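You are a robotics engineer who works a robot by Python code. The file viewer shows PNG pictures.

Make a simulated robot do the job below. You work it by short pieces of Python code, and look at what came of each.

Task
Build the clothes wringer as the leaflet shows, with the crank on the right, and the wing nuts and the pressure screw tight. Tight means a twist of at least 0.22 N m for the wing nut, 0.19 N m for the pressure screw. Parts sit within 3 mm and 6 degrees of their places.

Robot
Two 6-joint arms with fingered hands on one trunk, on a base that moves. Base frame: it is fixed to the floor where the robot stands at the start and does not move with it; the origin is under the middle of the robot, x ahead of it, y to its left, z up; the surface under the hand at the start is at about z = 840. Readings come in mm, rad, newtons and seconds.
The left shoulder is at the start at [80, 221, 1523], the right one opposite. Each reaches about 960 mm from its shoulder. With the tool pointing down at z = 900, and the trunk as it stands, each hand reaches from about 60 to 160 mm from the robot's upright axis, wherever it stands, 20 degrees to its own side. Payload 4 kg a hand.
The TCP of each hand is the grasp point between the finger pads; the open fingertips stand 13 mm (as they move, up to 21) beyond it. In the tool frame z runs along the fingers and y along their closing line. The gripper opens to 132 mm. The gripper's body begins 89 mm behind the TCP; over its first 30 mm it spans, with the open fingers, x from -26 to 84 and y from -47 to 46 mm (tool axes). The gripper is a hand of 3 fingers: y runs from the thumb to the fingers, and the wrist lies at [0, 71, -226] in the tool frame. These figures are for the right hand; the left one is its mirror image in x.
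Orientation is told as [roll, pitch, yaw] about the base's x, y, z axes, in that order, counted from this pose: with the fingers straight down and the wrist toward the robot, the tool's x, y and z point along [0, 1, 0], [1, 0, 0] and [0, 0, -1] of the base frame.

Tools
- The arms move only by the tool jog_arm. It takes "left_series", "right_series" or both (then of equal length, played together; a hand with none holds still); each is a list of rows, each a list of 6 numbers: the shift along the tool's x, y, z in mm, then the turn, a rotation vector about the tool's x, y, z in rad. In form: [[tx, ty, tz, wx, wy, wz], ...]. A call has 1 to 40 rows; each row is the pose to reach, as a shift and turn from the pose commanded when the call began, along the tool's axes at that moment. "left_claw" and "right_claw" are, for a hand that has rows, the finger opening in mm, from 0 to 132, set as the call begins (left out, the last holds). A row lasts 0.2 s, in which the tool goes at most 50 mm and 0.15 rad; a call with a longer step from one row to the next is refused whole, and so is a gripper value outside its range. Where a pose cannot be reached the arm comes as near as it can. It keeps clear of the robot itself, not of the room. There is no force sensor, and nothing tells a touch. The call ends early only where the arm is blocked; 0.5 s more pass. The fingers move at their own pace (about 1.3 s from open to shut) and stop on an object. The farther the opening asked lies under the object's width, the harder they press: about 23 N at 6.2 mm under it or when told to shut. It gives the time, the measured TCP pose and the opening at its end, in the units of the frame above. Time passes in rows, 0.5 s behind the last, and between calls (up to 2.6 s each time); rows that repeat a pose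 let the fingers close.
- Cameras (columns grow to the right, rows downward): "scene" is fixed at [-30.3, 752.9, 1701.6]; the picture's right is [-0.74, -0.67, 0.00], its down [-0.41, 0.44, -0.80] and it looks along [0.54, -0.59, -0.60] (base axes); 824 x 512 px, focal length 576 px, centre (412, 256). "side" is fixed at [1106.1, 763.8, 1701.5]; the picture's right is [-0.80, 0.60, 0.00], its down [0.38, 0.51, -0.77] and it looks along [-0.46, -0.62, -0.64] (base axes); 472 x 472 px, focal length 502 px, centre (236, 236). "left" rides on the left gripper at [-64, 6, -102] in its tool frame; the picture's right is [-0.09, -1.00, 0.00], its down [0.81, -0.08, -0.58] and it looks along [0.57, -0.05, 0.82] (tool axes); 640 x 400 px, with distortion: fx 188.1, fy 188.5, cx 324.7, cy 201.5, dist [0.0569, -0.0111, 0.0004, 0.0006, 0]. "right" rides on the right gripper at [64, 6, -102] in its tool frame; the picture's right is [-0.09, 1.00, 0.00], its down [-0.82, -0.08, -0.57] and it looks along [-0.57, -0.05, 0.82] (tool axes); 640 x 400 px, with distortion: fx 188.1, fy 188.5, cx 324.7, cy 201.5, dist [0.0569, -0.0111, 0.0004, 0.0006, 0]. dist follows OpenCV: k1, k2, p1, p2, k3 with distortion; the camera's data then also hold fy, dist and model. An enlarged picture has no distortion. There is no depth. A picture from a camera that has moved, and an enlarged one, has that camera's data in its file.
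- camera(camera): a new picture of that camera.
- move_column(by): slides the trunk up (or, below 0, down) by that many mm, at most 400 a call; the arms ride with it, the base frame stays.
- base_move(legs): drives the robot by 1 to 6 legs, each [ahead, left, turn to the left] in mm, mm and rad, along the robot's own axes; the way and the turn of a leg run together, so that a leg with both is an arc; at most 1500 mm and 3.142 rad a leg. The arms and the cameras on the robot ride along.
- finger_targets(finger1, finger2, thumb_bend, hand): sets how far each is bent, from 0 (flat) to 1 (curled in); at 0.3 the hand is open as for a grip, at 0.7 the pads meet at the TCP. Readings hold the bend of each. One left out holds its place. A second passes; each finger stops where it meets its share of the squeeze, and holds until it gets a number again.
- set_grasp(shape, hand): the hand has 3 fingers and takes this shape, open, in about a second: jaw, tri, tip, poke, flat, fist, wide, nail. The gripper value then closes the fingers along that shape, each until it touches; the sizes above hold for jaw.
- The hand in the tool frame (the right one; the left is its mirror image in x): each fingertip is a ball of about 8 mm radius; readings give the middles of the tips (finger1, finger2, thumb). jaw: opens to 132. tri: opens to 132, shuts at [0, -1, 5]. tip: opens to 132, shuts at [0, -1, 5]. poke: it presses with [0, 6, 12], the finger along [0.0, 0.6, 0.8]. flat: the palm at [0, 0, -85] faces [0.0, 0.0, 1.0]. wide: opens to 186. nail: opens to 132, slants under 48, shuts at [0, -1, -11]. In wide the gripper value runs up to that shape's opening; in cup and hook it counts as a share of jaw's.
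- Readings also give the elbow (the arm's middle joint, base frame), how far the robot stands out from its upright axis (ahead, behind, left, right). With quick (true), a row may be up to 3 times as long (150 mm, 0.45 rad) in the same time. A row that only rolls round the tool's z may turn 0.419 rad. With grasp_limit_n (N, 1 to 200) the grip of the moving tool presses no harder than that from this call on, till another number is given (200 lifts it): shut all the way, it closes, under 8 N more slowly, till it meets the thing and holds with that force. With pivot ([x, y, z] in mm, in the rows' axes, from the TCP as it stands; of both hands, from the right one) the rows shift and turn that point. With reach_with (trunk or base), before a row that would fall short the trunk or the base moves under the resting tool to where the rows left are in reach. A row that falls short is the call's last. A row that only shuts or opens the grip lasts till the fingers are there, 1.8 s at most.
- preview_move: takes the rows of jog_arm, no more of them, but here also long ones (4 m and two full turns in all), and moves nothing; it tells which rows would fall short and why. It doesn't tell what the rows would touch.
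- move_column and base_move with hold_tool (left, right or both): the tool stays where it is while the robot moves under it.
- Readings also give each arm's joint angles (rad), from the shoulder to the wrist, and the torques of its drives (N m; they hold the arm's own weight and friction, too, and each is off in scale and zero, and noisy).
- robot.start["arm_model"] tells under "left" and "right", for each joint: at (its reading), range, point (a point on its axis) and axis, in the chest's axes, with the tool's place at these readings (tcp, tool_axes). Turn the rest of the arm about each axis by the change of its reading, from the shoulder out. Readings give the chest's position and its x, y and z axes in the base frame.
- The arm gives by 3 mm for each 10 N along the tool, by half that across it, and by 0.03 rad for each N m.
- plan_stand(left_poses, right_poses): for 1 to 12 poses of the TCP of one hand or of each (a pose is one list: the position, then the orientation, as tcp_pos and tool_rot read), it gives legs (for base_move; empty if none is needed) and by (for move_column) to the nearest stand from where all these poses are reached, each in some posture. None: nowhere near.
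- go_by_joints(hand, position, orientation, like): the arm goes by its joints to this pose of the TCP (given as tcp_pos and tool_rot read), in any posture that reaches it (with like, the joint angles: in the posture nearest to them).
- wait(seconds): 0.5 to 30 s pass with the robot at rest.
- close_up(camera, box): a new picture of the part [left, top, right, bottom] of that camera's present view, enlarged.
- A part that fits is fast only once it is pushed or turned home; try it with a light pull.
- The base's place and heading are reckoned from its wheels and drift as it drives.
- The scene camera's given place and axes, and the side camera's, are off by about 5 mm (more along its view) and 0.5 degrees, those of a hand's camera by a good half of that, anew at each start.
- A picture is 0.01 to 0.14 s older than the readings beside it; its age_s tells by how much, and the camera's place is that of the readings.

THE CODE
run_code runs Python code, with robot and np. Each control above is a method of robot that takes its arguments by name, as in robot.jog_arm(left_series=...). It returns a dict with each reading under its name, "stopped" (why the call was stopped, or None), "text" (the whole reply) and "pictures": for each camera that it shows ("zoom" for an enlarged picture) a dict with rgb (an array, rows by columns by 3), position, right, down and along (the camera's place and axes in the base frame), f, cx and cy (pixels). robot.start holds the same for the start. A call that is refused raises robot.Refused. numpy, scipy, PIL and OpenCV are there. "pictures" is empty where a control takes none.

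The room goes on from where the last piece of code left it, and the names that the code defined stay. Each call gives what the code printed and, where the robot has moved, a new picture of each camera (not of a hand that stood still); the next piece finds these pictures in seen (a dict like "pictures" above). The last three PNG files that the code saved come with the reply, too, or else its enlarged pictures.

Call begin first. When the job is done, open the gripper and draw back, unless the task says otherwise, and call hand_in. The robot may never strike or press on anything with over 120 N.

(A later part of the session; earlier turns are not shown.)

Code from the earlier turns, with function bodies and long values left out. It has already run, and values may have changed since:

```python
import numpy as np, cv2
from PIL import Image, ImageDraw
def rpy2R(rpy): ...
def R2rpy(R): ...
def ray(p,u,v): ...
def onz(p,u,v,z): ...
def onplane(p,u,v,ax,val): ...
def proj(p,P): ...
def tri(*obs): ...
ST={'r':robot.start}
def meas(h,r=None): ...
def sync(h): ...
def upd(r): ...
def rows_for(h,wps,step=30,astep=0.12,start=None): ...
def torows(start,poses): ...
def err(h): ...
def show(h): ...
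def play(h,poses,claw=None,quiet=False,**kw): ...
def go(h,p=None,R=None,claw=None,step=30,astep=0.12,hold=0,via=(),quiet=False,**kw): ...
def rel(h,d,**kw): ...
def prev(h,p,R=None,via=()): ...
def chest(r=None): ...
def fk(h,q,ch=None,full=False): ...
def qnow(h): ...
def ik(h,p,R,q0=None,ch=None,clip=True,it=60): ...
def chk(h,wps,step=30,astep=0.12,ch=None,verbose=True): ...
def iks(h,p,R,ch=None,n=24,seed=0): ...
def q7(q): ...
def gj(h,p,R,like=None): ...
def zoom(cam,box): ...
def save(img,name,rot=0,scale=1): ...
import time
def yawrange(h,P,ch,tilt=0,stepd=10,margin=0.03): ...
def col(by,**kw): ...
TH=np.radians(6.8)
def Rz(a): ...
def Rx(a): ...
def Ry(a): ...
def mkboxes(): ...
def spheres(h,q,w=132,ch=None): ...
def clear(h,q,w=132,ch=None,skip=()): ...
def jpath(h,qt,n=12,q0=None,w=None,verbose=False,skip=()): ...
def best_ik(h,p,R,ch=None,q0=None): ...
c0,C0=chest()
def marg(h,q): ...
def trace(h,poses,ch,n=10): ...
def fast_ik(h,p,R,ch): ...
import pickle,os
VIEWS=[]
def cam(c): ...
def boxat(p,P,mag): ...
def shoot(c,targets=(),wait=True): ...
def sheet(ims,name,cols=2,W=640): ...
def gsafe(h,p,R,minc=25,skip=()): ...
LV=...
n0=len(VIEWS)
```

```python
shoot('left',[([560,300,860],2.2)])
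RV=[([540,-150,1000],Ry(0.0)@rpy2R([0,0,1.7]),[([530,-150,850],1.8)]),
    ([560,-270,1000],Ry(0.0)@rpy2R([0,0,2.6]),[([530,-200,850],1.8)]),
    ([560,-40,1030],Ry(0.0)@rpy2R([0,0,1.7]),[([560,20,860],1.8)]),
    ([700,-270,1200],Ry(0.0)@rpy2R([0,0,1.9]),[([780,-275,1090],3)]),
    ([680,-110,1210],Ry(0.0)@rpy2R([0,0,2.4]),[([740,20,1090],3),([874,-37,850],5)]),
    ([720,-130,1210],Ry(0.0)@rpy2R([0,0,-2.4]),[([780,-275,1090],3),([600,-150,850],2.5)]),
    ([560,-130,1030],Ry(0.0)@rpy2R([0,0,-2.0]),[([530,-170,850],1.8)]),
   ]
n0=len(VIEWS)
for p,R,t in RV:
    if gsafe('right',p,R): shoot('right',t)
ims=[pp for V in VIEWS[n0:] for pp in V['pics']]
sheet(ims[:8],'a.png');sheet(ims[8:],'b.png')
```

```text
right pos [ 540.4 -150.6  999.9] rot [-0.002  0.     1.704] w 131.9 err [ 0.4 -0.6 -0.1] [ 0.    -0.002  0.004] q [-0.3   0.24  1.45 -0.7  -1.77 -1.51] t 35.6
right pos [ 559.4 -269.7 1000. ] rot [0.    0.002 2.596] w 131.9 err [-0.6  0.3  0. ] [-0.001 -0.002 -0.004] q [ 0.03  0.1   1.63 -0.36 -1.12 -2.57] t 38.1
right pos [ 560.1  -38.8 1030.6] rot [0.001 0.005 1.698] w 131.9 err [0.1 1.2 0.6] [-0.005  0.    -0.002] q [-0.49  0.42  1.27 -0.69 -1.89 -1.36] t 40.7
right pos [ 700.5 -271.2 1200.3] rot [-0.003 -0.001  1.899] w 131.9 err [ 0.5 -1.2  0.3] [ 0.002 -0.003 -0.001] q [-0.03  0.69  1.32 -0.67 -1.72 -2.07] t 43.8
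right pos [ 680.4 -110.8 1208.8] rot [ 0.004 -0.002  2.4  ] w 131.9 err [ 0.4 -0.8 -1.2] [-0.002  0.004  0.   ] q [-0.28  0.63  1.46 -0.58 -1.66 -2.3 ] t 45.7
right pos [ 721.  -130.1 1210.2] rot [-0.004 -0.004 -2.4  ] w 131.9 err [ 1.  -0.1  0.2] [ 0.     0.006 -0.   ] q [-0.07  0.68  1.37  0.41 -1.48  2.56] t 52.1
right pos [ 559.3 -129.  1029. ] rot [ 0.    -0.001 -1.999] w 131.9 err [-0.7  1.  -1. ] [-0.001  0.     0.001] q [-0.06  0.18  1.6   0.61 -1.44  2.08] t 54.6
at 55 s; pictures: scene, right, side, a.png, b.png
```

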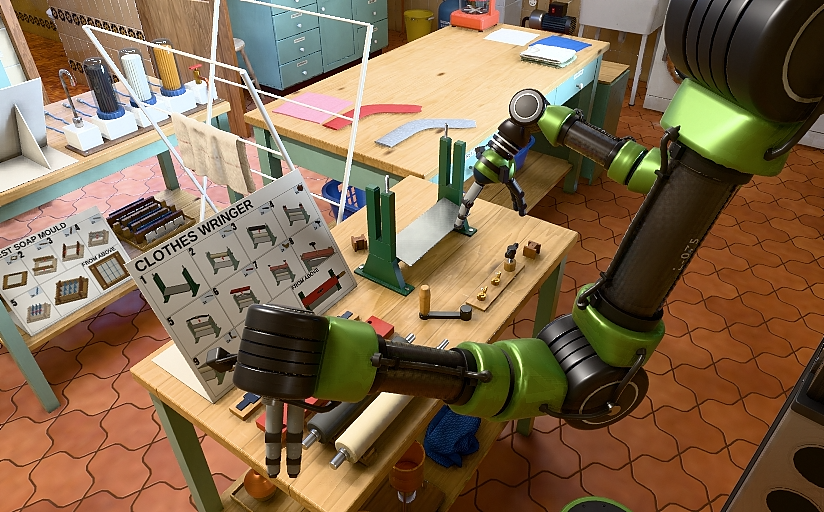

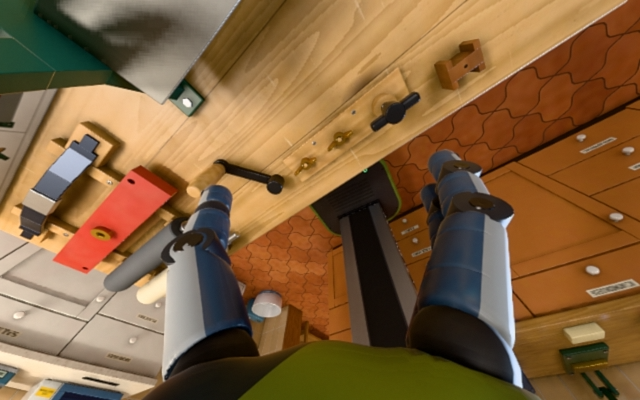

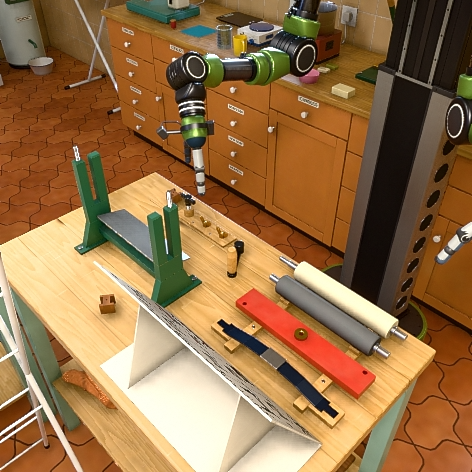

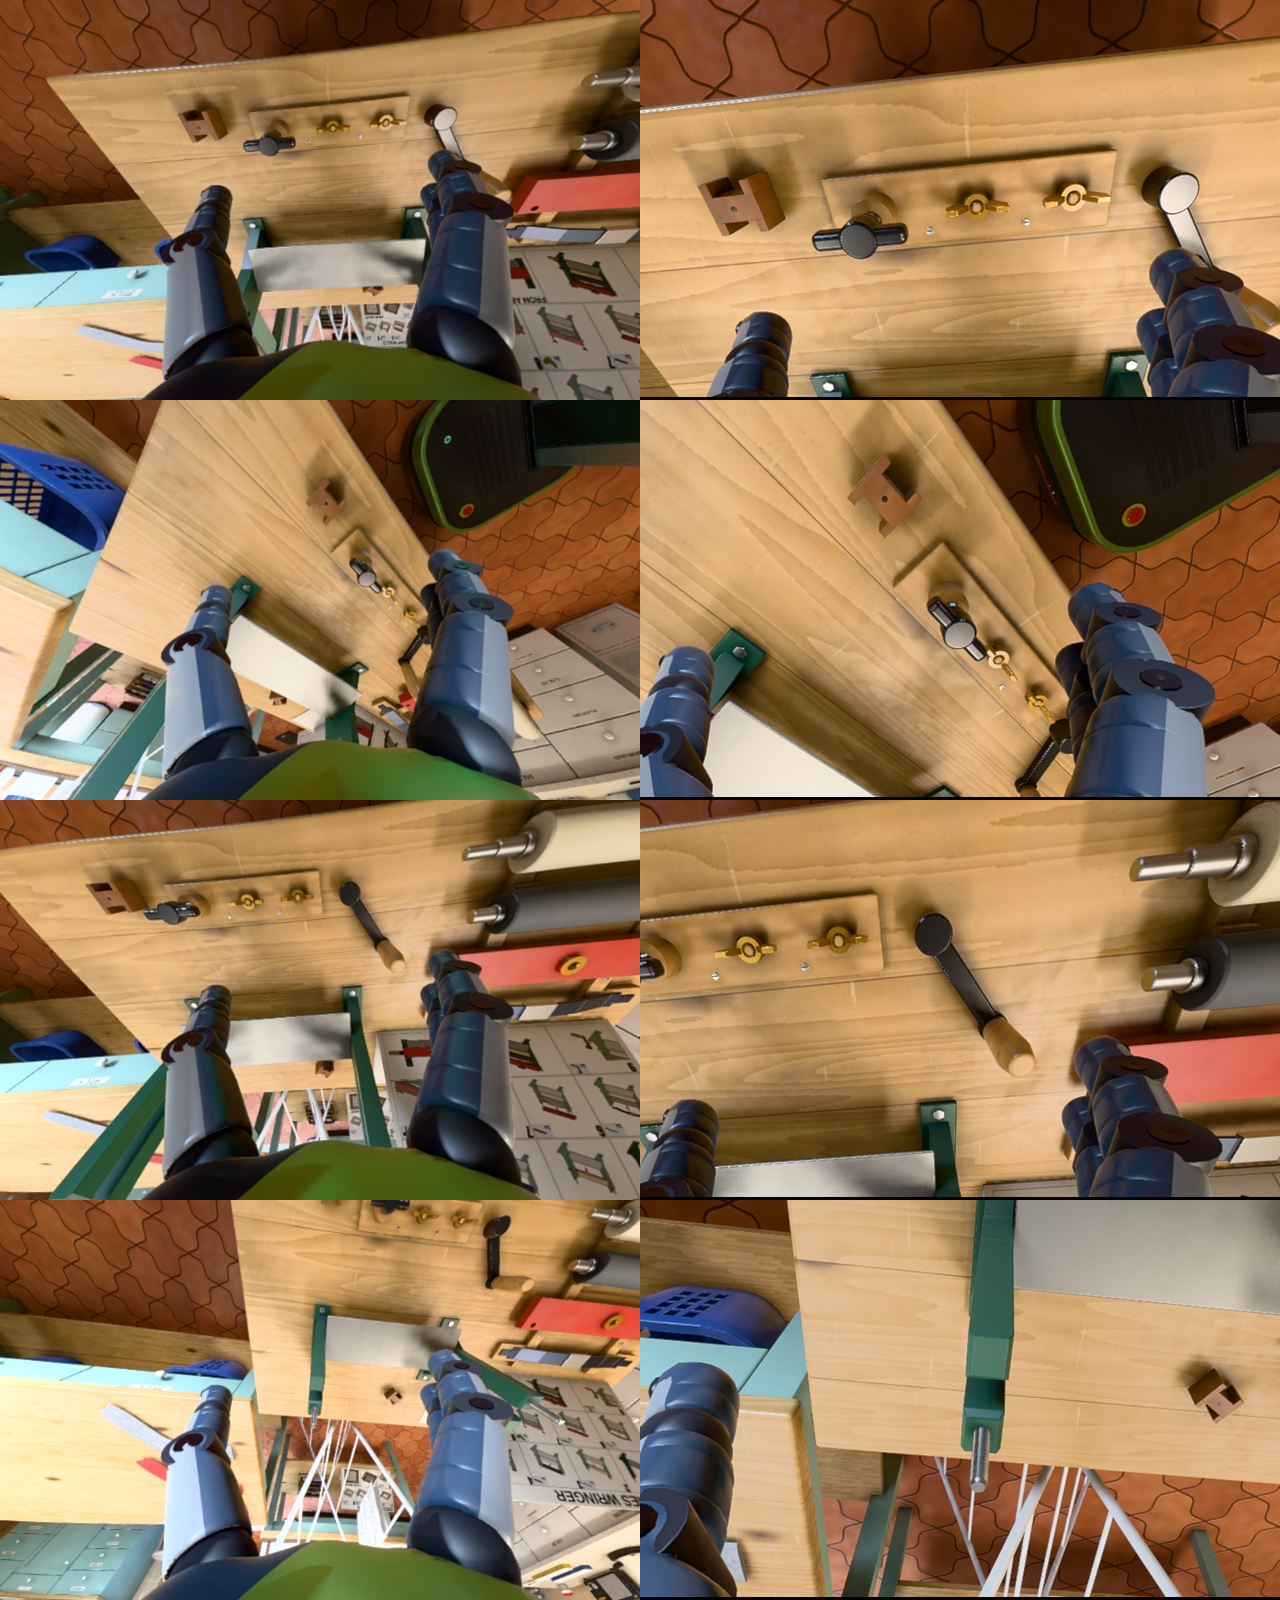

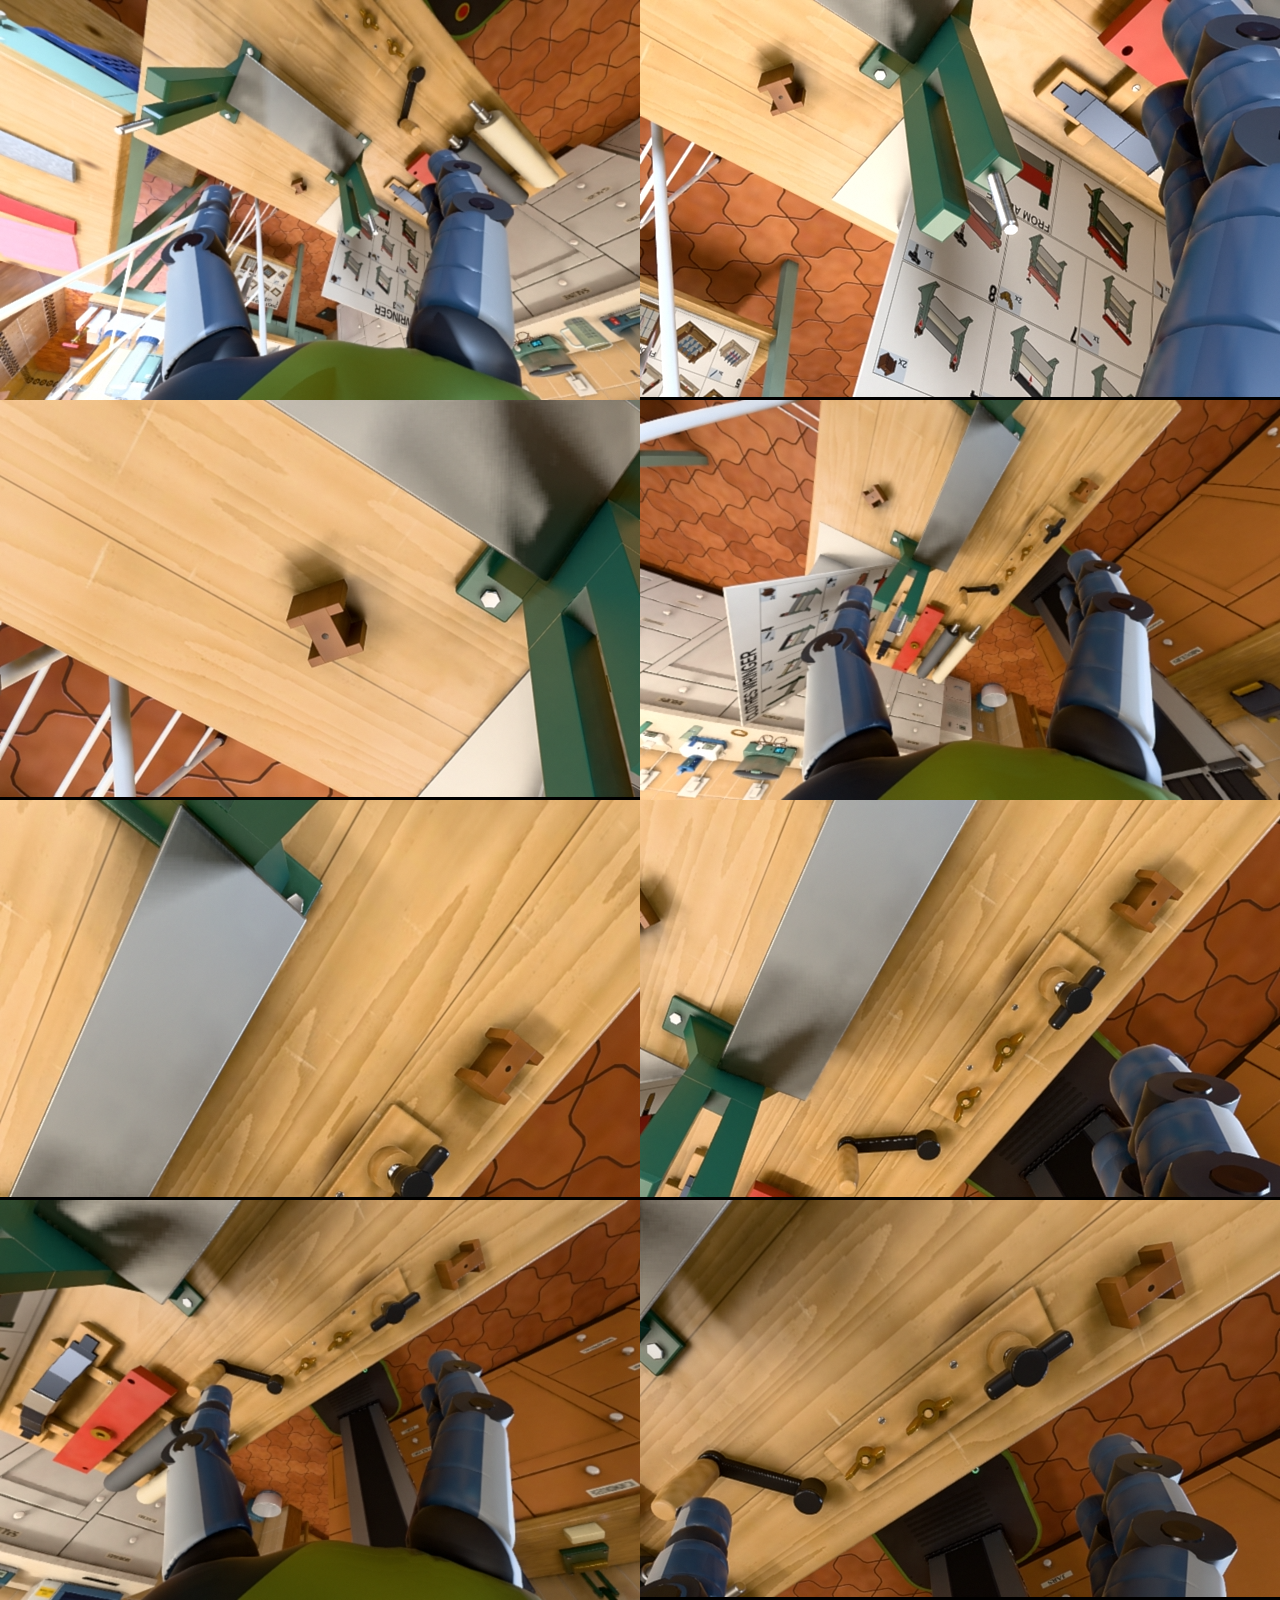

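```python
gsafe('right',[430,-430,1130],Ry(-0.3)@rpy2R([0,0,-2.4]))
gsafe('left',[400,60,1130],Ry(-0.4)@rpy2R([0,0,2.3]))
n0=len(VIEWS)
shoot('scene',[([750,-130,980],4),([560,-150,850],4),([560,80,850],4),([560,400,850],4),([660,250,850],4),([780,400,960],4),([800,150,960],4),([730,18,1080],6),([780,-275,1080],6)])
shoot('side',[([750,-130,900],3),([560,-150,850],4),([560,80,850],4),([500,400,850],4),([660,250,850],4),([660,420,850],4),([870,-100,850],4),([730,18,1080],6),([780,-275,1080],6)])
sheet(VIEWS[n0]['pics'][1:],'a.png',3,500);sheet(VIEWS[n0+1]['pics'][1:],'b.png',3,472)
pickle.dump(VIEWS,open('views.pkl','wb'))
```

```text
right pos [ 429.8 -431.4 1130.6] rot [ 0.203  0.219 -2.377] w 131.9 err [-0.2 -1.4  0.6] [0.002 0.003 0.001] q [ 0.84 -0.03  2.09  0.94 -1.73  1.81] t 57.7
left pos [ 399.3   60.3 1129.8] rot [-0.301  0.262  2.259] w 131.7 err [-0.7  0.3 -0.2] [-0.002  0.004 -0.002] q [-0.52 -0.41  2.38  0.09 -0.97  2.69] t 62.0
at 63 s; pictures: scene, right, left, side, a.png, b.png
```

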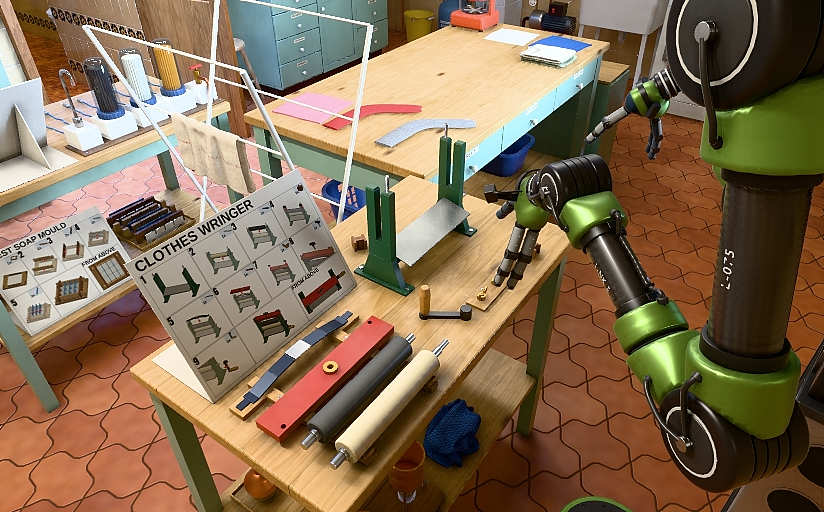

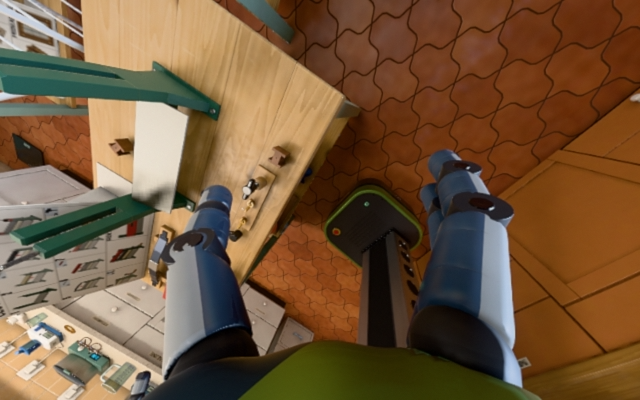

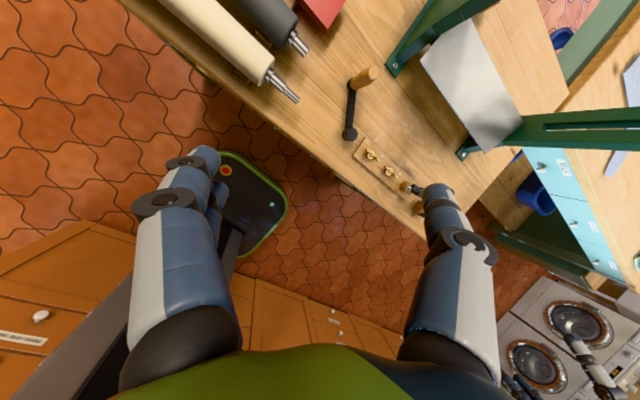

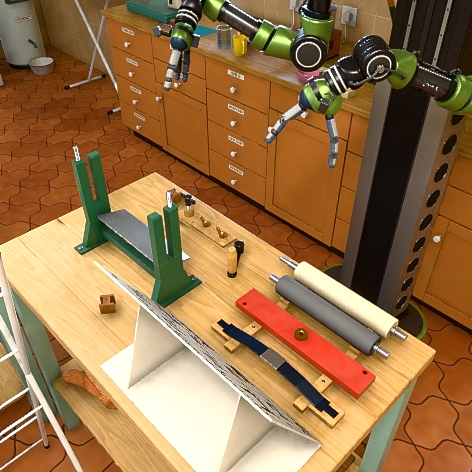

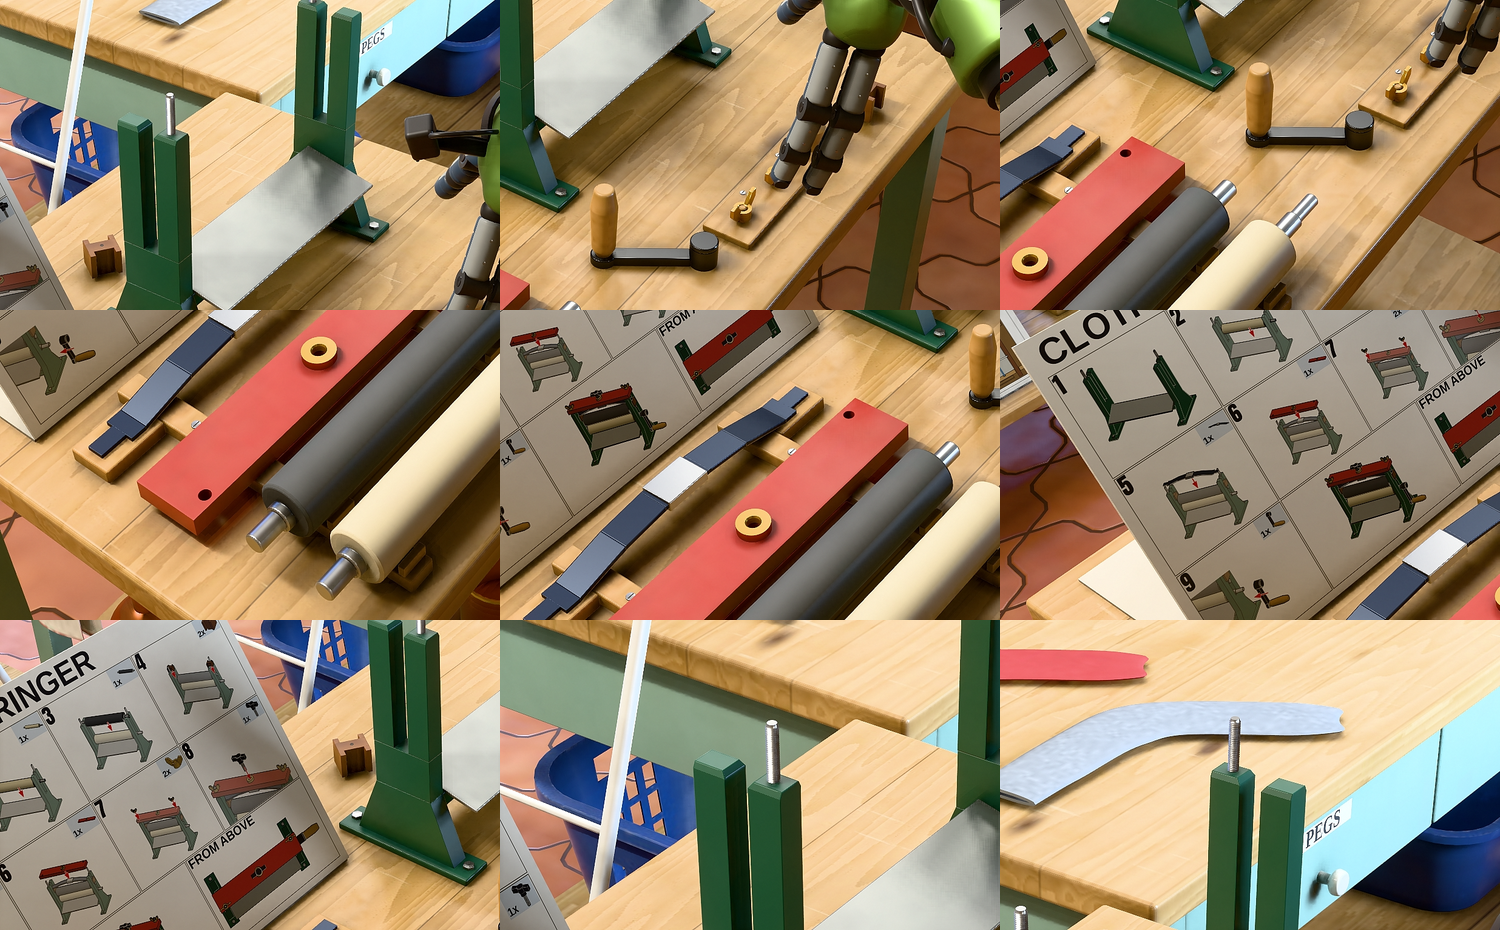

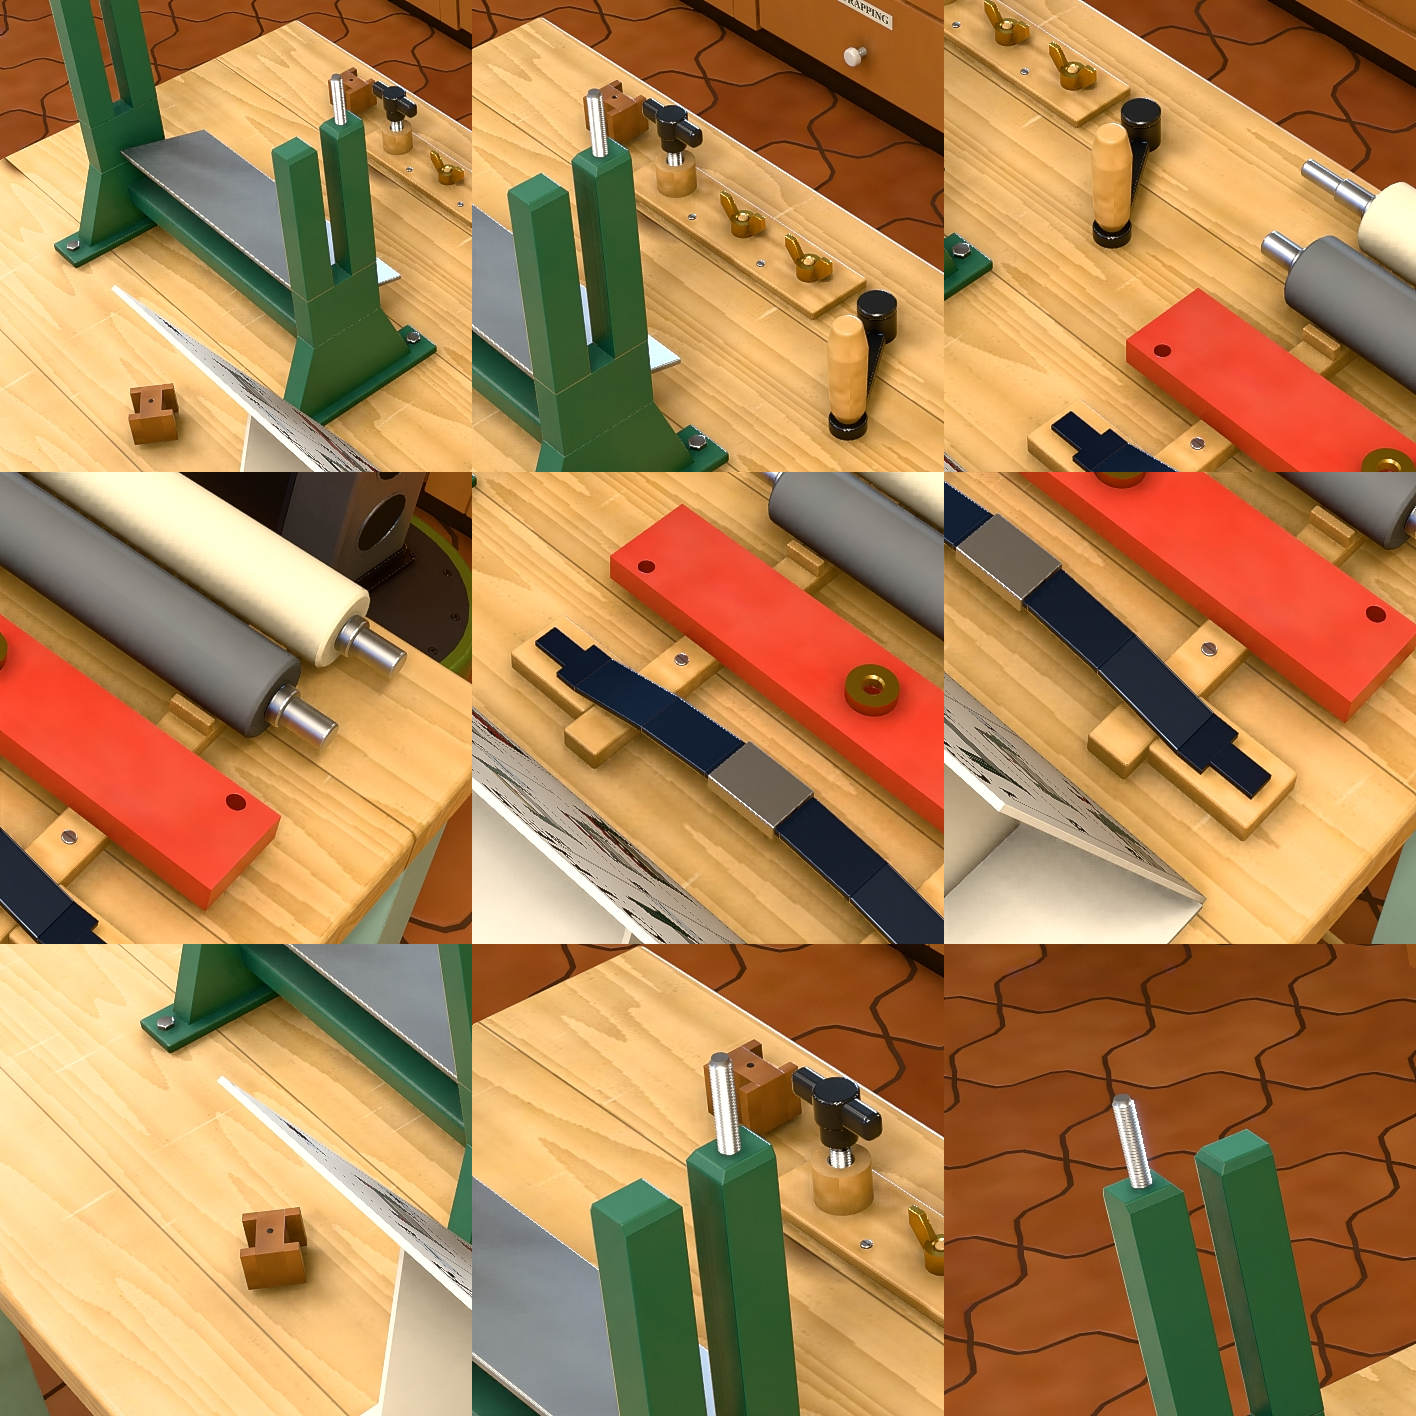

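```python
from scipy.optimize import least_squares
from scipy.sparse import lil_matrix
HANDM={}
m=np.zeros((400,640),np.uint8)
cv2.fillPoly(m,[np.array([[145,400],[155,240],[195,175],[240,175],[245,260],[265,340],[400,335],[410,180],[425,142],[470,142],[522,200],[535,400]])],255); HANDM['right']=m
m=np.zeros((400,640),np.uint8)
cv2.fillPoly(m,[np.array([[110,400],[123,195],[175,138],[225,138],[236,200],[250,335],[390,335],[412,180],[452,175],[505,240],[512,400]])],255); HANDM['left']=m
def fullpic(p):
    q=dict(p); q.update(f=188.1,fy=188.5,cx=324.7,cy=201.5,dist=np.array([0.0569,-0.0111,0.0004,0.0006,0])); return q
def sample(p,P,mask=True):
    sh=P.shape[:-1]; P=P.reshape(-1,3); uv=proj(p,P); H,W=p['rgb'].shape[:2]
    d=(P-p['position']); c=d@np.array(p['along'])
    ok=(c>0.35*np.linalg.norm(d,axis=1))&(uv[:,0]>2)&(uv[:,0]<W-3)&(uv[:,1]>2)&(uv[:,1]<H-3)
    if mask and p.get('cam') in HANDM:
        w=proj(fullpic(p),P); w=np.nan_to_num(w); ok&=HANDM[p['cam']][np.clip(w[:,1],0,399).astype(int),np.clip(w[:,0],0,639).astype(int)]==0
    uv=np.clip(uv,-10,2000).astype(np.float32).reshape(*sh,2)
    im=cv2.remap(np.ascontiguousarray(p['rgb']).astype(np.uint8),uv[...,0]-PX0,uv[...,1]-PX0,cv2.INTER_CUBIC)
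    return im,ok.reshape(sh)
PX0=0.5   # pixel centre convention, to be checked
GX0,GY0,GR=360.,-520.,0.7
gx=GX0+GR*np.arange(int(700/GR)); gy=GY0+GR*np.arange(int(1120/GR))
def ortho(p,z):
    X,Y=np.meshgrid(gx,gy,indexing='ij'); return sample(p,np.stack([X,Y,np.full_like(X,z)],-1))
def band(im,ok,s1=1.2,s2=7):
    g=np.log(cv2.cvtColor(im,cv2.COLOR_RGB2GRAY).astype(np.float32)+10)
    return (cv2.GaussianBlur(g,(0,0),s1)-cv2.GaussianBlur(g,(0,0),s2))
# check zoom / full picture convention
V=VIEWS[-2]; 
for V,k in ((VIEWS[-2],3),(VIEWS[-1],3),(VIEWS[8],1),(VIEWS[0],1)):
    a,b=V['pics'][0],V['pics'][k]; H,W=b['rgb'].shape[:2]
    uu,vv=np.meshgrid(np.arange(W)+PX0,np.arange(H)+PX0)
    D=np.array(b['along'])+((uu-b['cx'])/b['f'])[...,None]*np.array(b['right'])+((vv-b['cy'])/b['f'])[...,None]*np.array(b['down'])
    im,ok=sample(a,b['position']+300*D,False)
    g1=cv2.cvtColor(im,cv2.COLOR_RGB2GRAY).astype(np.float32);g2=cv2.GaussianBlur(cv2.cvtColor(b['rgb'].astype(np.uint8),cv2.COLOR_RGB2GRAY).astype(np.float32),(0,0),0.4*b['f']/a['f'])
    M=np.eye(2,3,dtype=np.float32); cc,M=cv2.findTransformECC(g1,g2,M,cv2.MOTION_TRANSLATION)
    print(V['cam'],b['f']/a['f'],cc,M[:,2])
print(os.cpu_count())
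```

```text
scene 4.0 0.975585403939574 [0.03  0.314]
side 4.0 0.9854605898326378 [0.008 0.205]
right 1.858054226475279 0.9970353705183017 [-0.122 -0.064]
left 1.6459330143540671 0.9985160874151267 [-0.015 -0.063]
2
at 63 s; pictures: none, as the robot has not moved
```

```python
def viewortho(V,z):
    # best-resolution mosaic of one view
    out=None
    for p in sorted(V['pics'],key=lambda p:p['f']):
        im,ok=ortho(p,z); b=band(im,ok); ok2=cv2.erode(ok.astype(np.uint8),np.ones((13,13)))>0
        X,Y=np.meshgrid(gx,gy,indexing='ij'); d=np.sqrt((X-p['position'][0])**2+(Y-p['position'][1])**2+(z-p['position'][2])**2)
        res=d/p['f']*np.sqrt(d/(p['position'][2]-z))
        if out is None: out=dict(im=im.copy(),b=b,ok=ok2.copy(),res=res.astype(np.float32))
        else:
            out['im'][ok2]=im[ok2]; out['b'][ok2]=b[ok2]; out['res'][ok2]=res[ok2]; out['ok']|=ok2
    hsv=cv2.cvtColor(cv2.GaussianBlur(out['im'],(0,0),1.5),cv2.COLOR_RGB2HSV)
    wood=(hsv[...,0]>=12)&(hsv[...,0]<=24)&(hsv[...,1]>60)&(hsv[...,1]<205)&(hsv[...,2]>85)
    out['wood']=cv2.erode((wood&out['ok']).astype(np.uint8),np.ones((9,9)))>0
    return out
t=time.time(); OR=[viewortho(V,833.) for V in VIEWS]; print(time.time()-t,len(OR))
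def vis(o): 
    im=o['im'].copy(); im[~o['ok']]=0; im[~o['wood']]//=2; return im[::-1,::-1]
sheet([vis(OR[i]) for i in (6,8,12,13,len(OR)-2,len(OR)-1)],'a.png',2,800)
sheet([np.clip(128+OR[i]['b']*1500,0,255)[::-1,::-1][300:1000,700:1500] for i in (8,12,len(OR)-2,len(OR)-1)],'b.png',2,800)
```

```text
47.12432146072388 17
at 63 s; pictures: a.png, b.png
```

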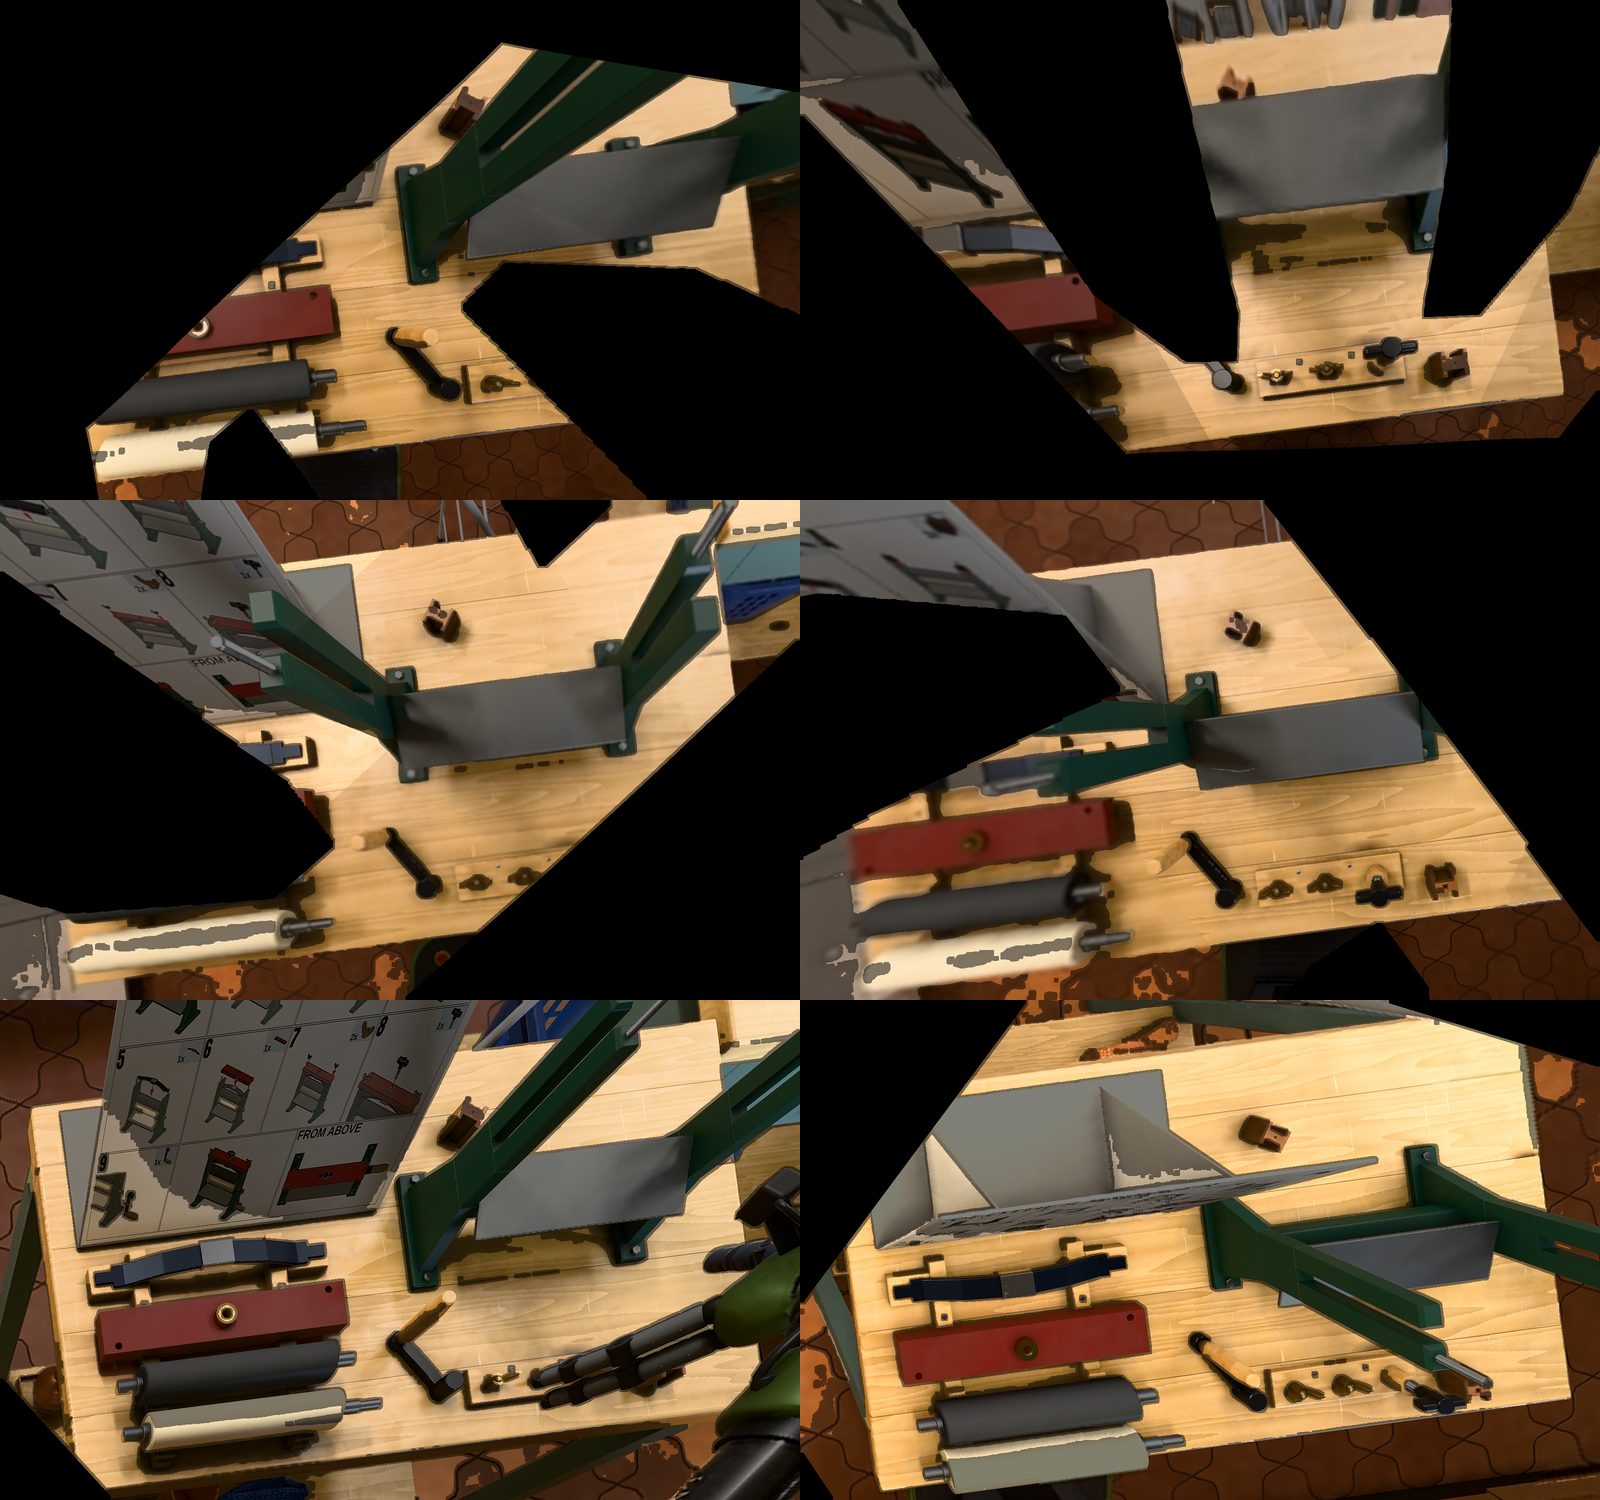

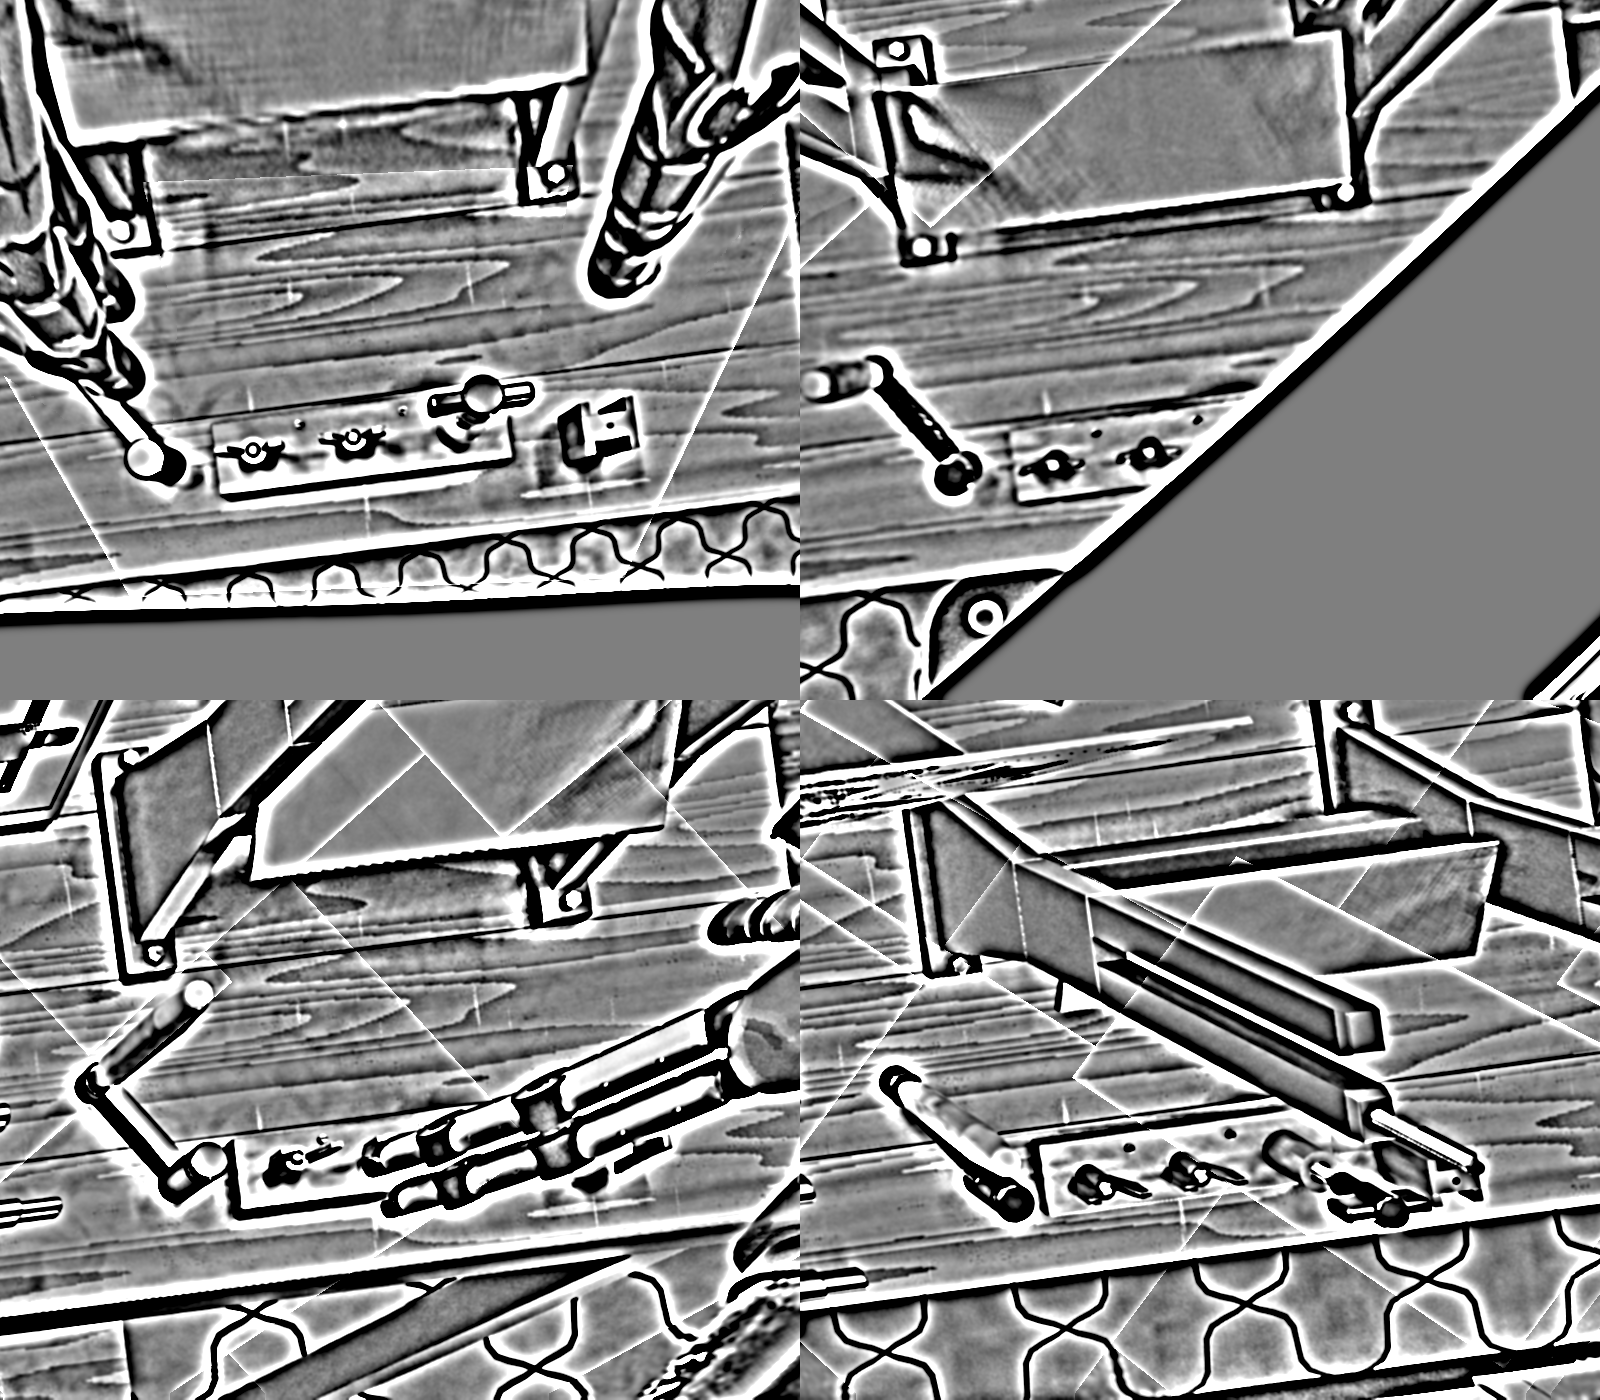

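```python
def woodmask(im,ok):
    hsv=cv2.cvtColor(cv2.GaussianBlur(im,(0,0),1.5),cv2.COLOR_RGB2HSV)
    w=(hsv[...,0]>=12)&(hsv[...,0]<=24)&(hsv[...,1]>60)&(hsv[...,1]<205)&(hsv[...,2]>85)&ok
    w=cv2.morphologyEx(w.astype(np.uint8),cv2.MORPH_CLOSE,np.ones((5,5)))&ok
    return cv2.erode(w.astype(np.uint8),np.ones((7,7)))>0
XX,YY=np.meshgrid(gx,gy,indexing='ij')
def tablemask():
    u=(XX-425)*np.cos(TH)+(YY-0)*np.sin(TH); v=-(XX-425)*np.sin(TH)+YY*np.cos(TH)
    m=(u>12)&(u<530)&(v>-470)&(v<445)
    m&=~((v>95)&(u<330)); m&=~((u>55)&(u<115)&(v>-262)&(v<-62))
    return m
TM=tablemask()
def viewortho(V,z,key='pics'):
    out=None
    for p in sorted(V[key],key=lambda p:p['f']):
        im,ok=ortho(p,z); w=woodmask(im,ok)&TM; wf=w.astype(np.float32)
        g=np.log(cv2.cvtColor(im,cv2.COLOR_RGB2GRAY).astype(np.float32)+10)
        nb=lambda s: cv2.GaussianBlur(g*wf,(0,0),s)/(cv2.GaussianBlur(wf,(0,0),s)+1e-4)
        b=np.clip(nb(1.3)-nb(6),-0.06,0.06)*wf
        d=np.sqrt((XX-p['position'][0])**2+(YY-p['position'][1])**2+(z-p['position'][2])**2)
        res=(d/p['f']*np.sqrt(d/(p['position'][2]-z))).astype(np.float32)
        if out is None: out=dict(b=b,ok=w,res=res)
        else: out['b'][w]=b[w]; out['res'][w]=res[w]; out['ok']|=w
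    return out
def matchpair(A,B,S=22,Hh=30,stp=36):
    M=[]; both=(A['ok']&B['ok']).astype(np.float32); cov=cv2.blur(both,(2*Hh+1,2*Hh+1))
    for i in range(Hh+S,len(gx)-Hh-S,stp):
        for j in range(Hh+S,len(gy)-Hh-S,stp):
            if cov[i,j]<0.8 or max(A['res'][i,j],B['res'][i,j])>2.6: continue
            T=A['b'][i-Hh:i+Hh+1,j-Hh:j+Hh+1]; I=B['b'][i-Hh-S:i+Hh+S+1,j-Hh-S:j+Hh+S+1]
            c=cv2.matchTemplate(I,T,cv2.TM_CCOEFF_NORMED); a,b=np.unravel_index(c.argmax(),c.shape)
            if c[a,b]<0.6 or not(2<=a<2*S-1 and 2<=b<2*S-1): continue
            w=c[a-1:a+2,b-1:b+2]; g=np.array([w[2,1]-w[0,1],w[1,2]-w[1,0]])/2
            Hs=-np.array([[w[2,1]+w[0,1]-2*w[1,1],(w[2,2]+w[0,0]-w[2,0]-w[0,2])/4],[0,w[1,2]+w[1,0]-2*w[1,1]]]); Hs[1,0]=Hs[0,1]
            ev,U=np.linalg.eigh(Hs)
            if ev[0]<0.002: continue
            d=np.linalg.solve(Hs,g)
            if np.abs(d).max()>1.5: continue
            Wt=(U*np.sqrt(np.minimum(ev,0.04)/0.04))@U.T
            M.append((np.array([gx[i],gy[j]]),np.array([gx[i]+(a-S+d[0])*GR,gy[j]+(b-S+d[1])*GR]),Wt,c[a,b]))
    return M
def camM(p): return np.array([p['right'],p['down'],p['along']],float).T
def orthon(M): U,_,Vt=np.linalg.svd(M); return U@Vt
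def table_matches(views,z,key='pics',S=22):
    OR=[viewortho(V,z,key) for V in views]; out=[]
    for a in range(len(views)):
        for b in range(a+1,len(views)):
            for Pa,Pb,Wt,c in matchpair(OR[a],OR[b],S):
                pa,pb=views[a][key][0],views[b][key][0]
                da=np.linalg.solve(camM(pa),np.r_[Pa,z]-pa['position']); db=np.linalg.solve(camM(pb),np.r_[Pb,z]-pb['position'])
                out.append((a,b,da/np.linalg.norm(da),db/np.linalg.norm(db),Wt))
    return out,OR
t=time.time(); TMt,OR=table_matches(VIEWS,833.); print(len(TMt),time.time()-t)
cnt=np.zeros(len(VIEWS),int)
for m in TMt: cnt[m[0]]+=1;cnt[m[1]]+=1
print(cnt,[V['cam'][0:2] for V in VIEWS])
```

```text
3046 53.530832052230835
[ 41 114 453 101 541 368 325  61 489 480 515 295 294 558 442 540 475] ['le', 'le', 'le', 'le', 'le', 'le', 'le', 'le', 'ri', 'ri', 'ri', 'ri', 'ri', 'ri', 'ri', 'sc', 'si']
at 63 s; pictures: none, as the robot has not moved
```

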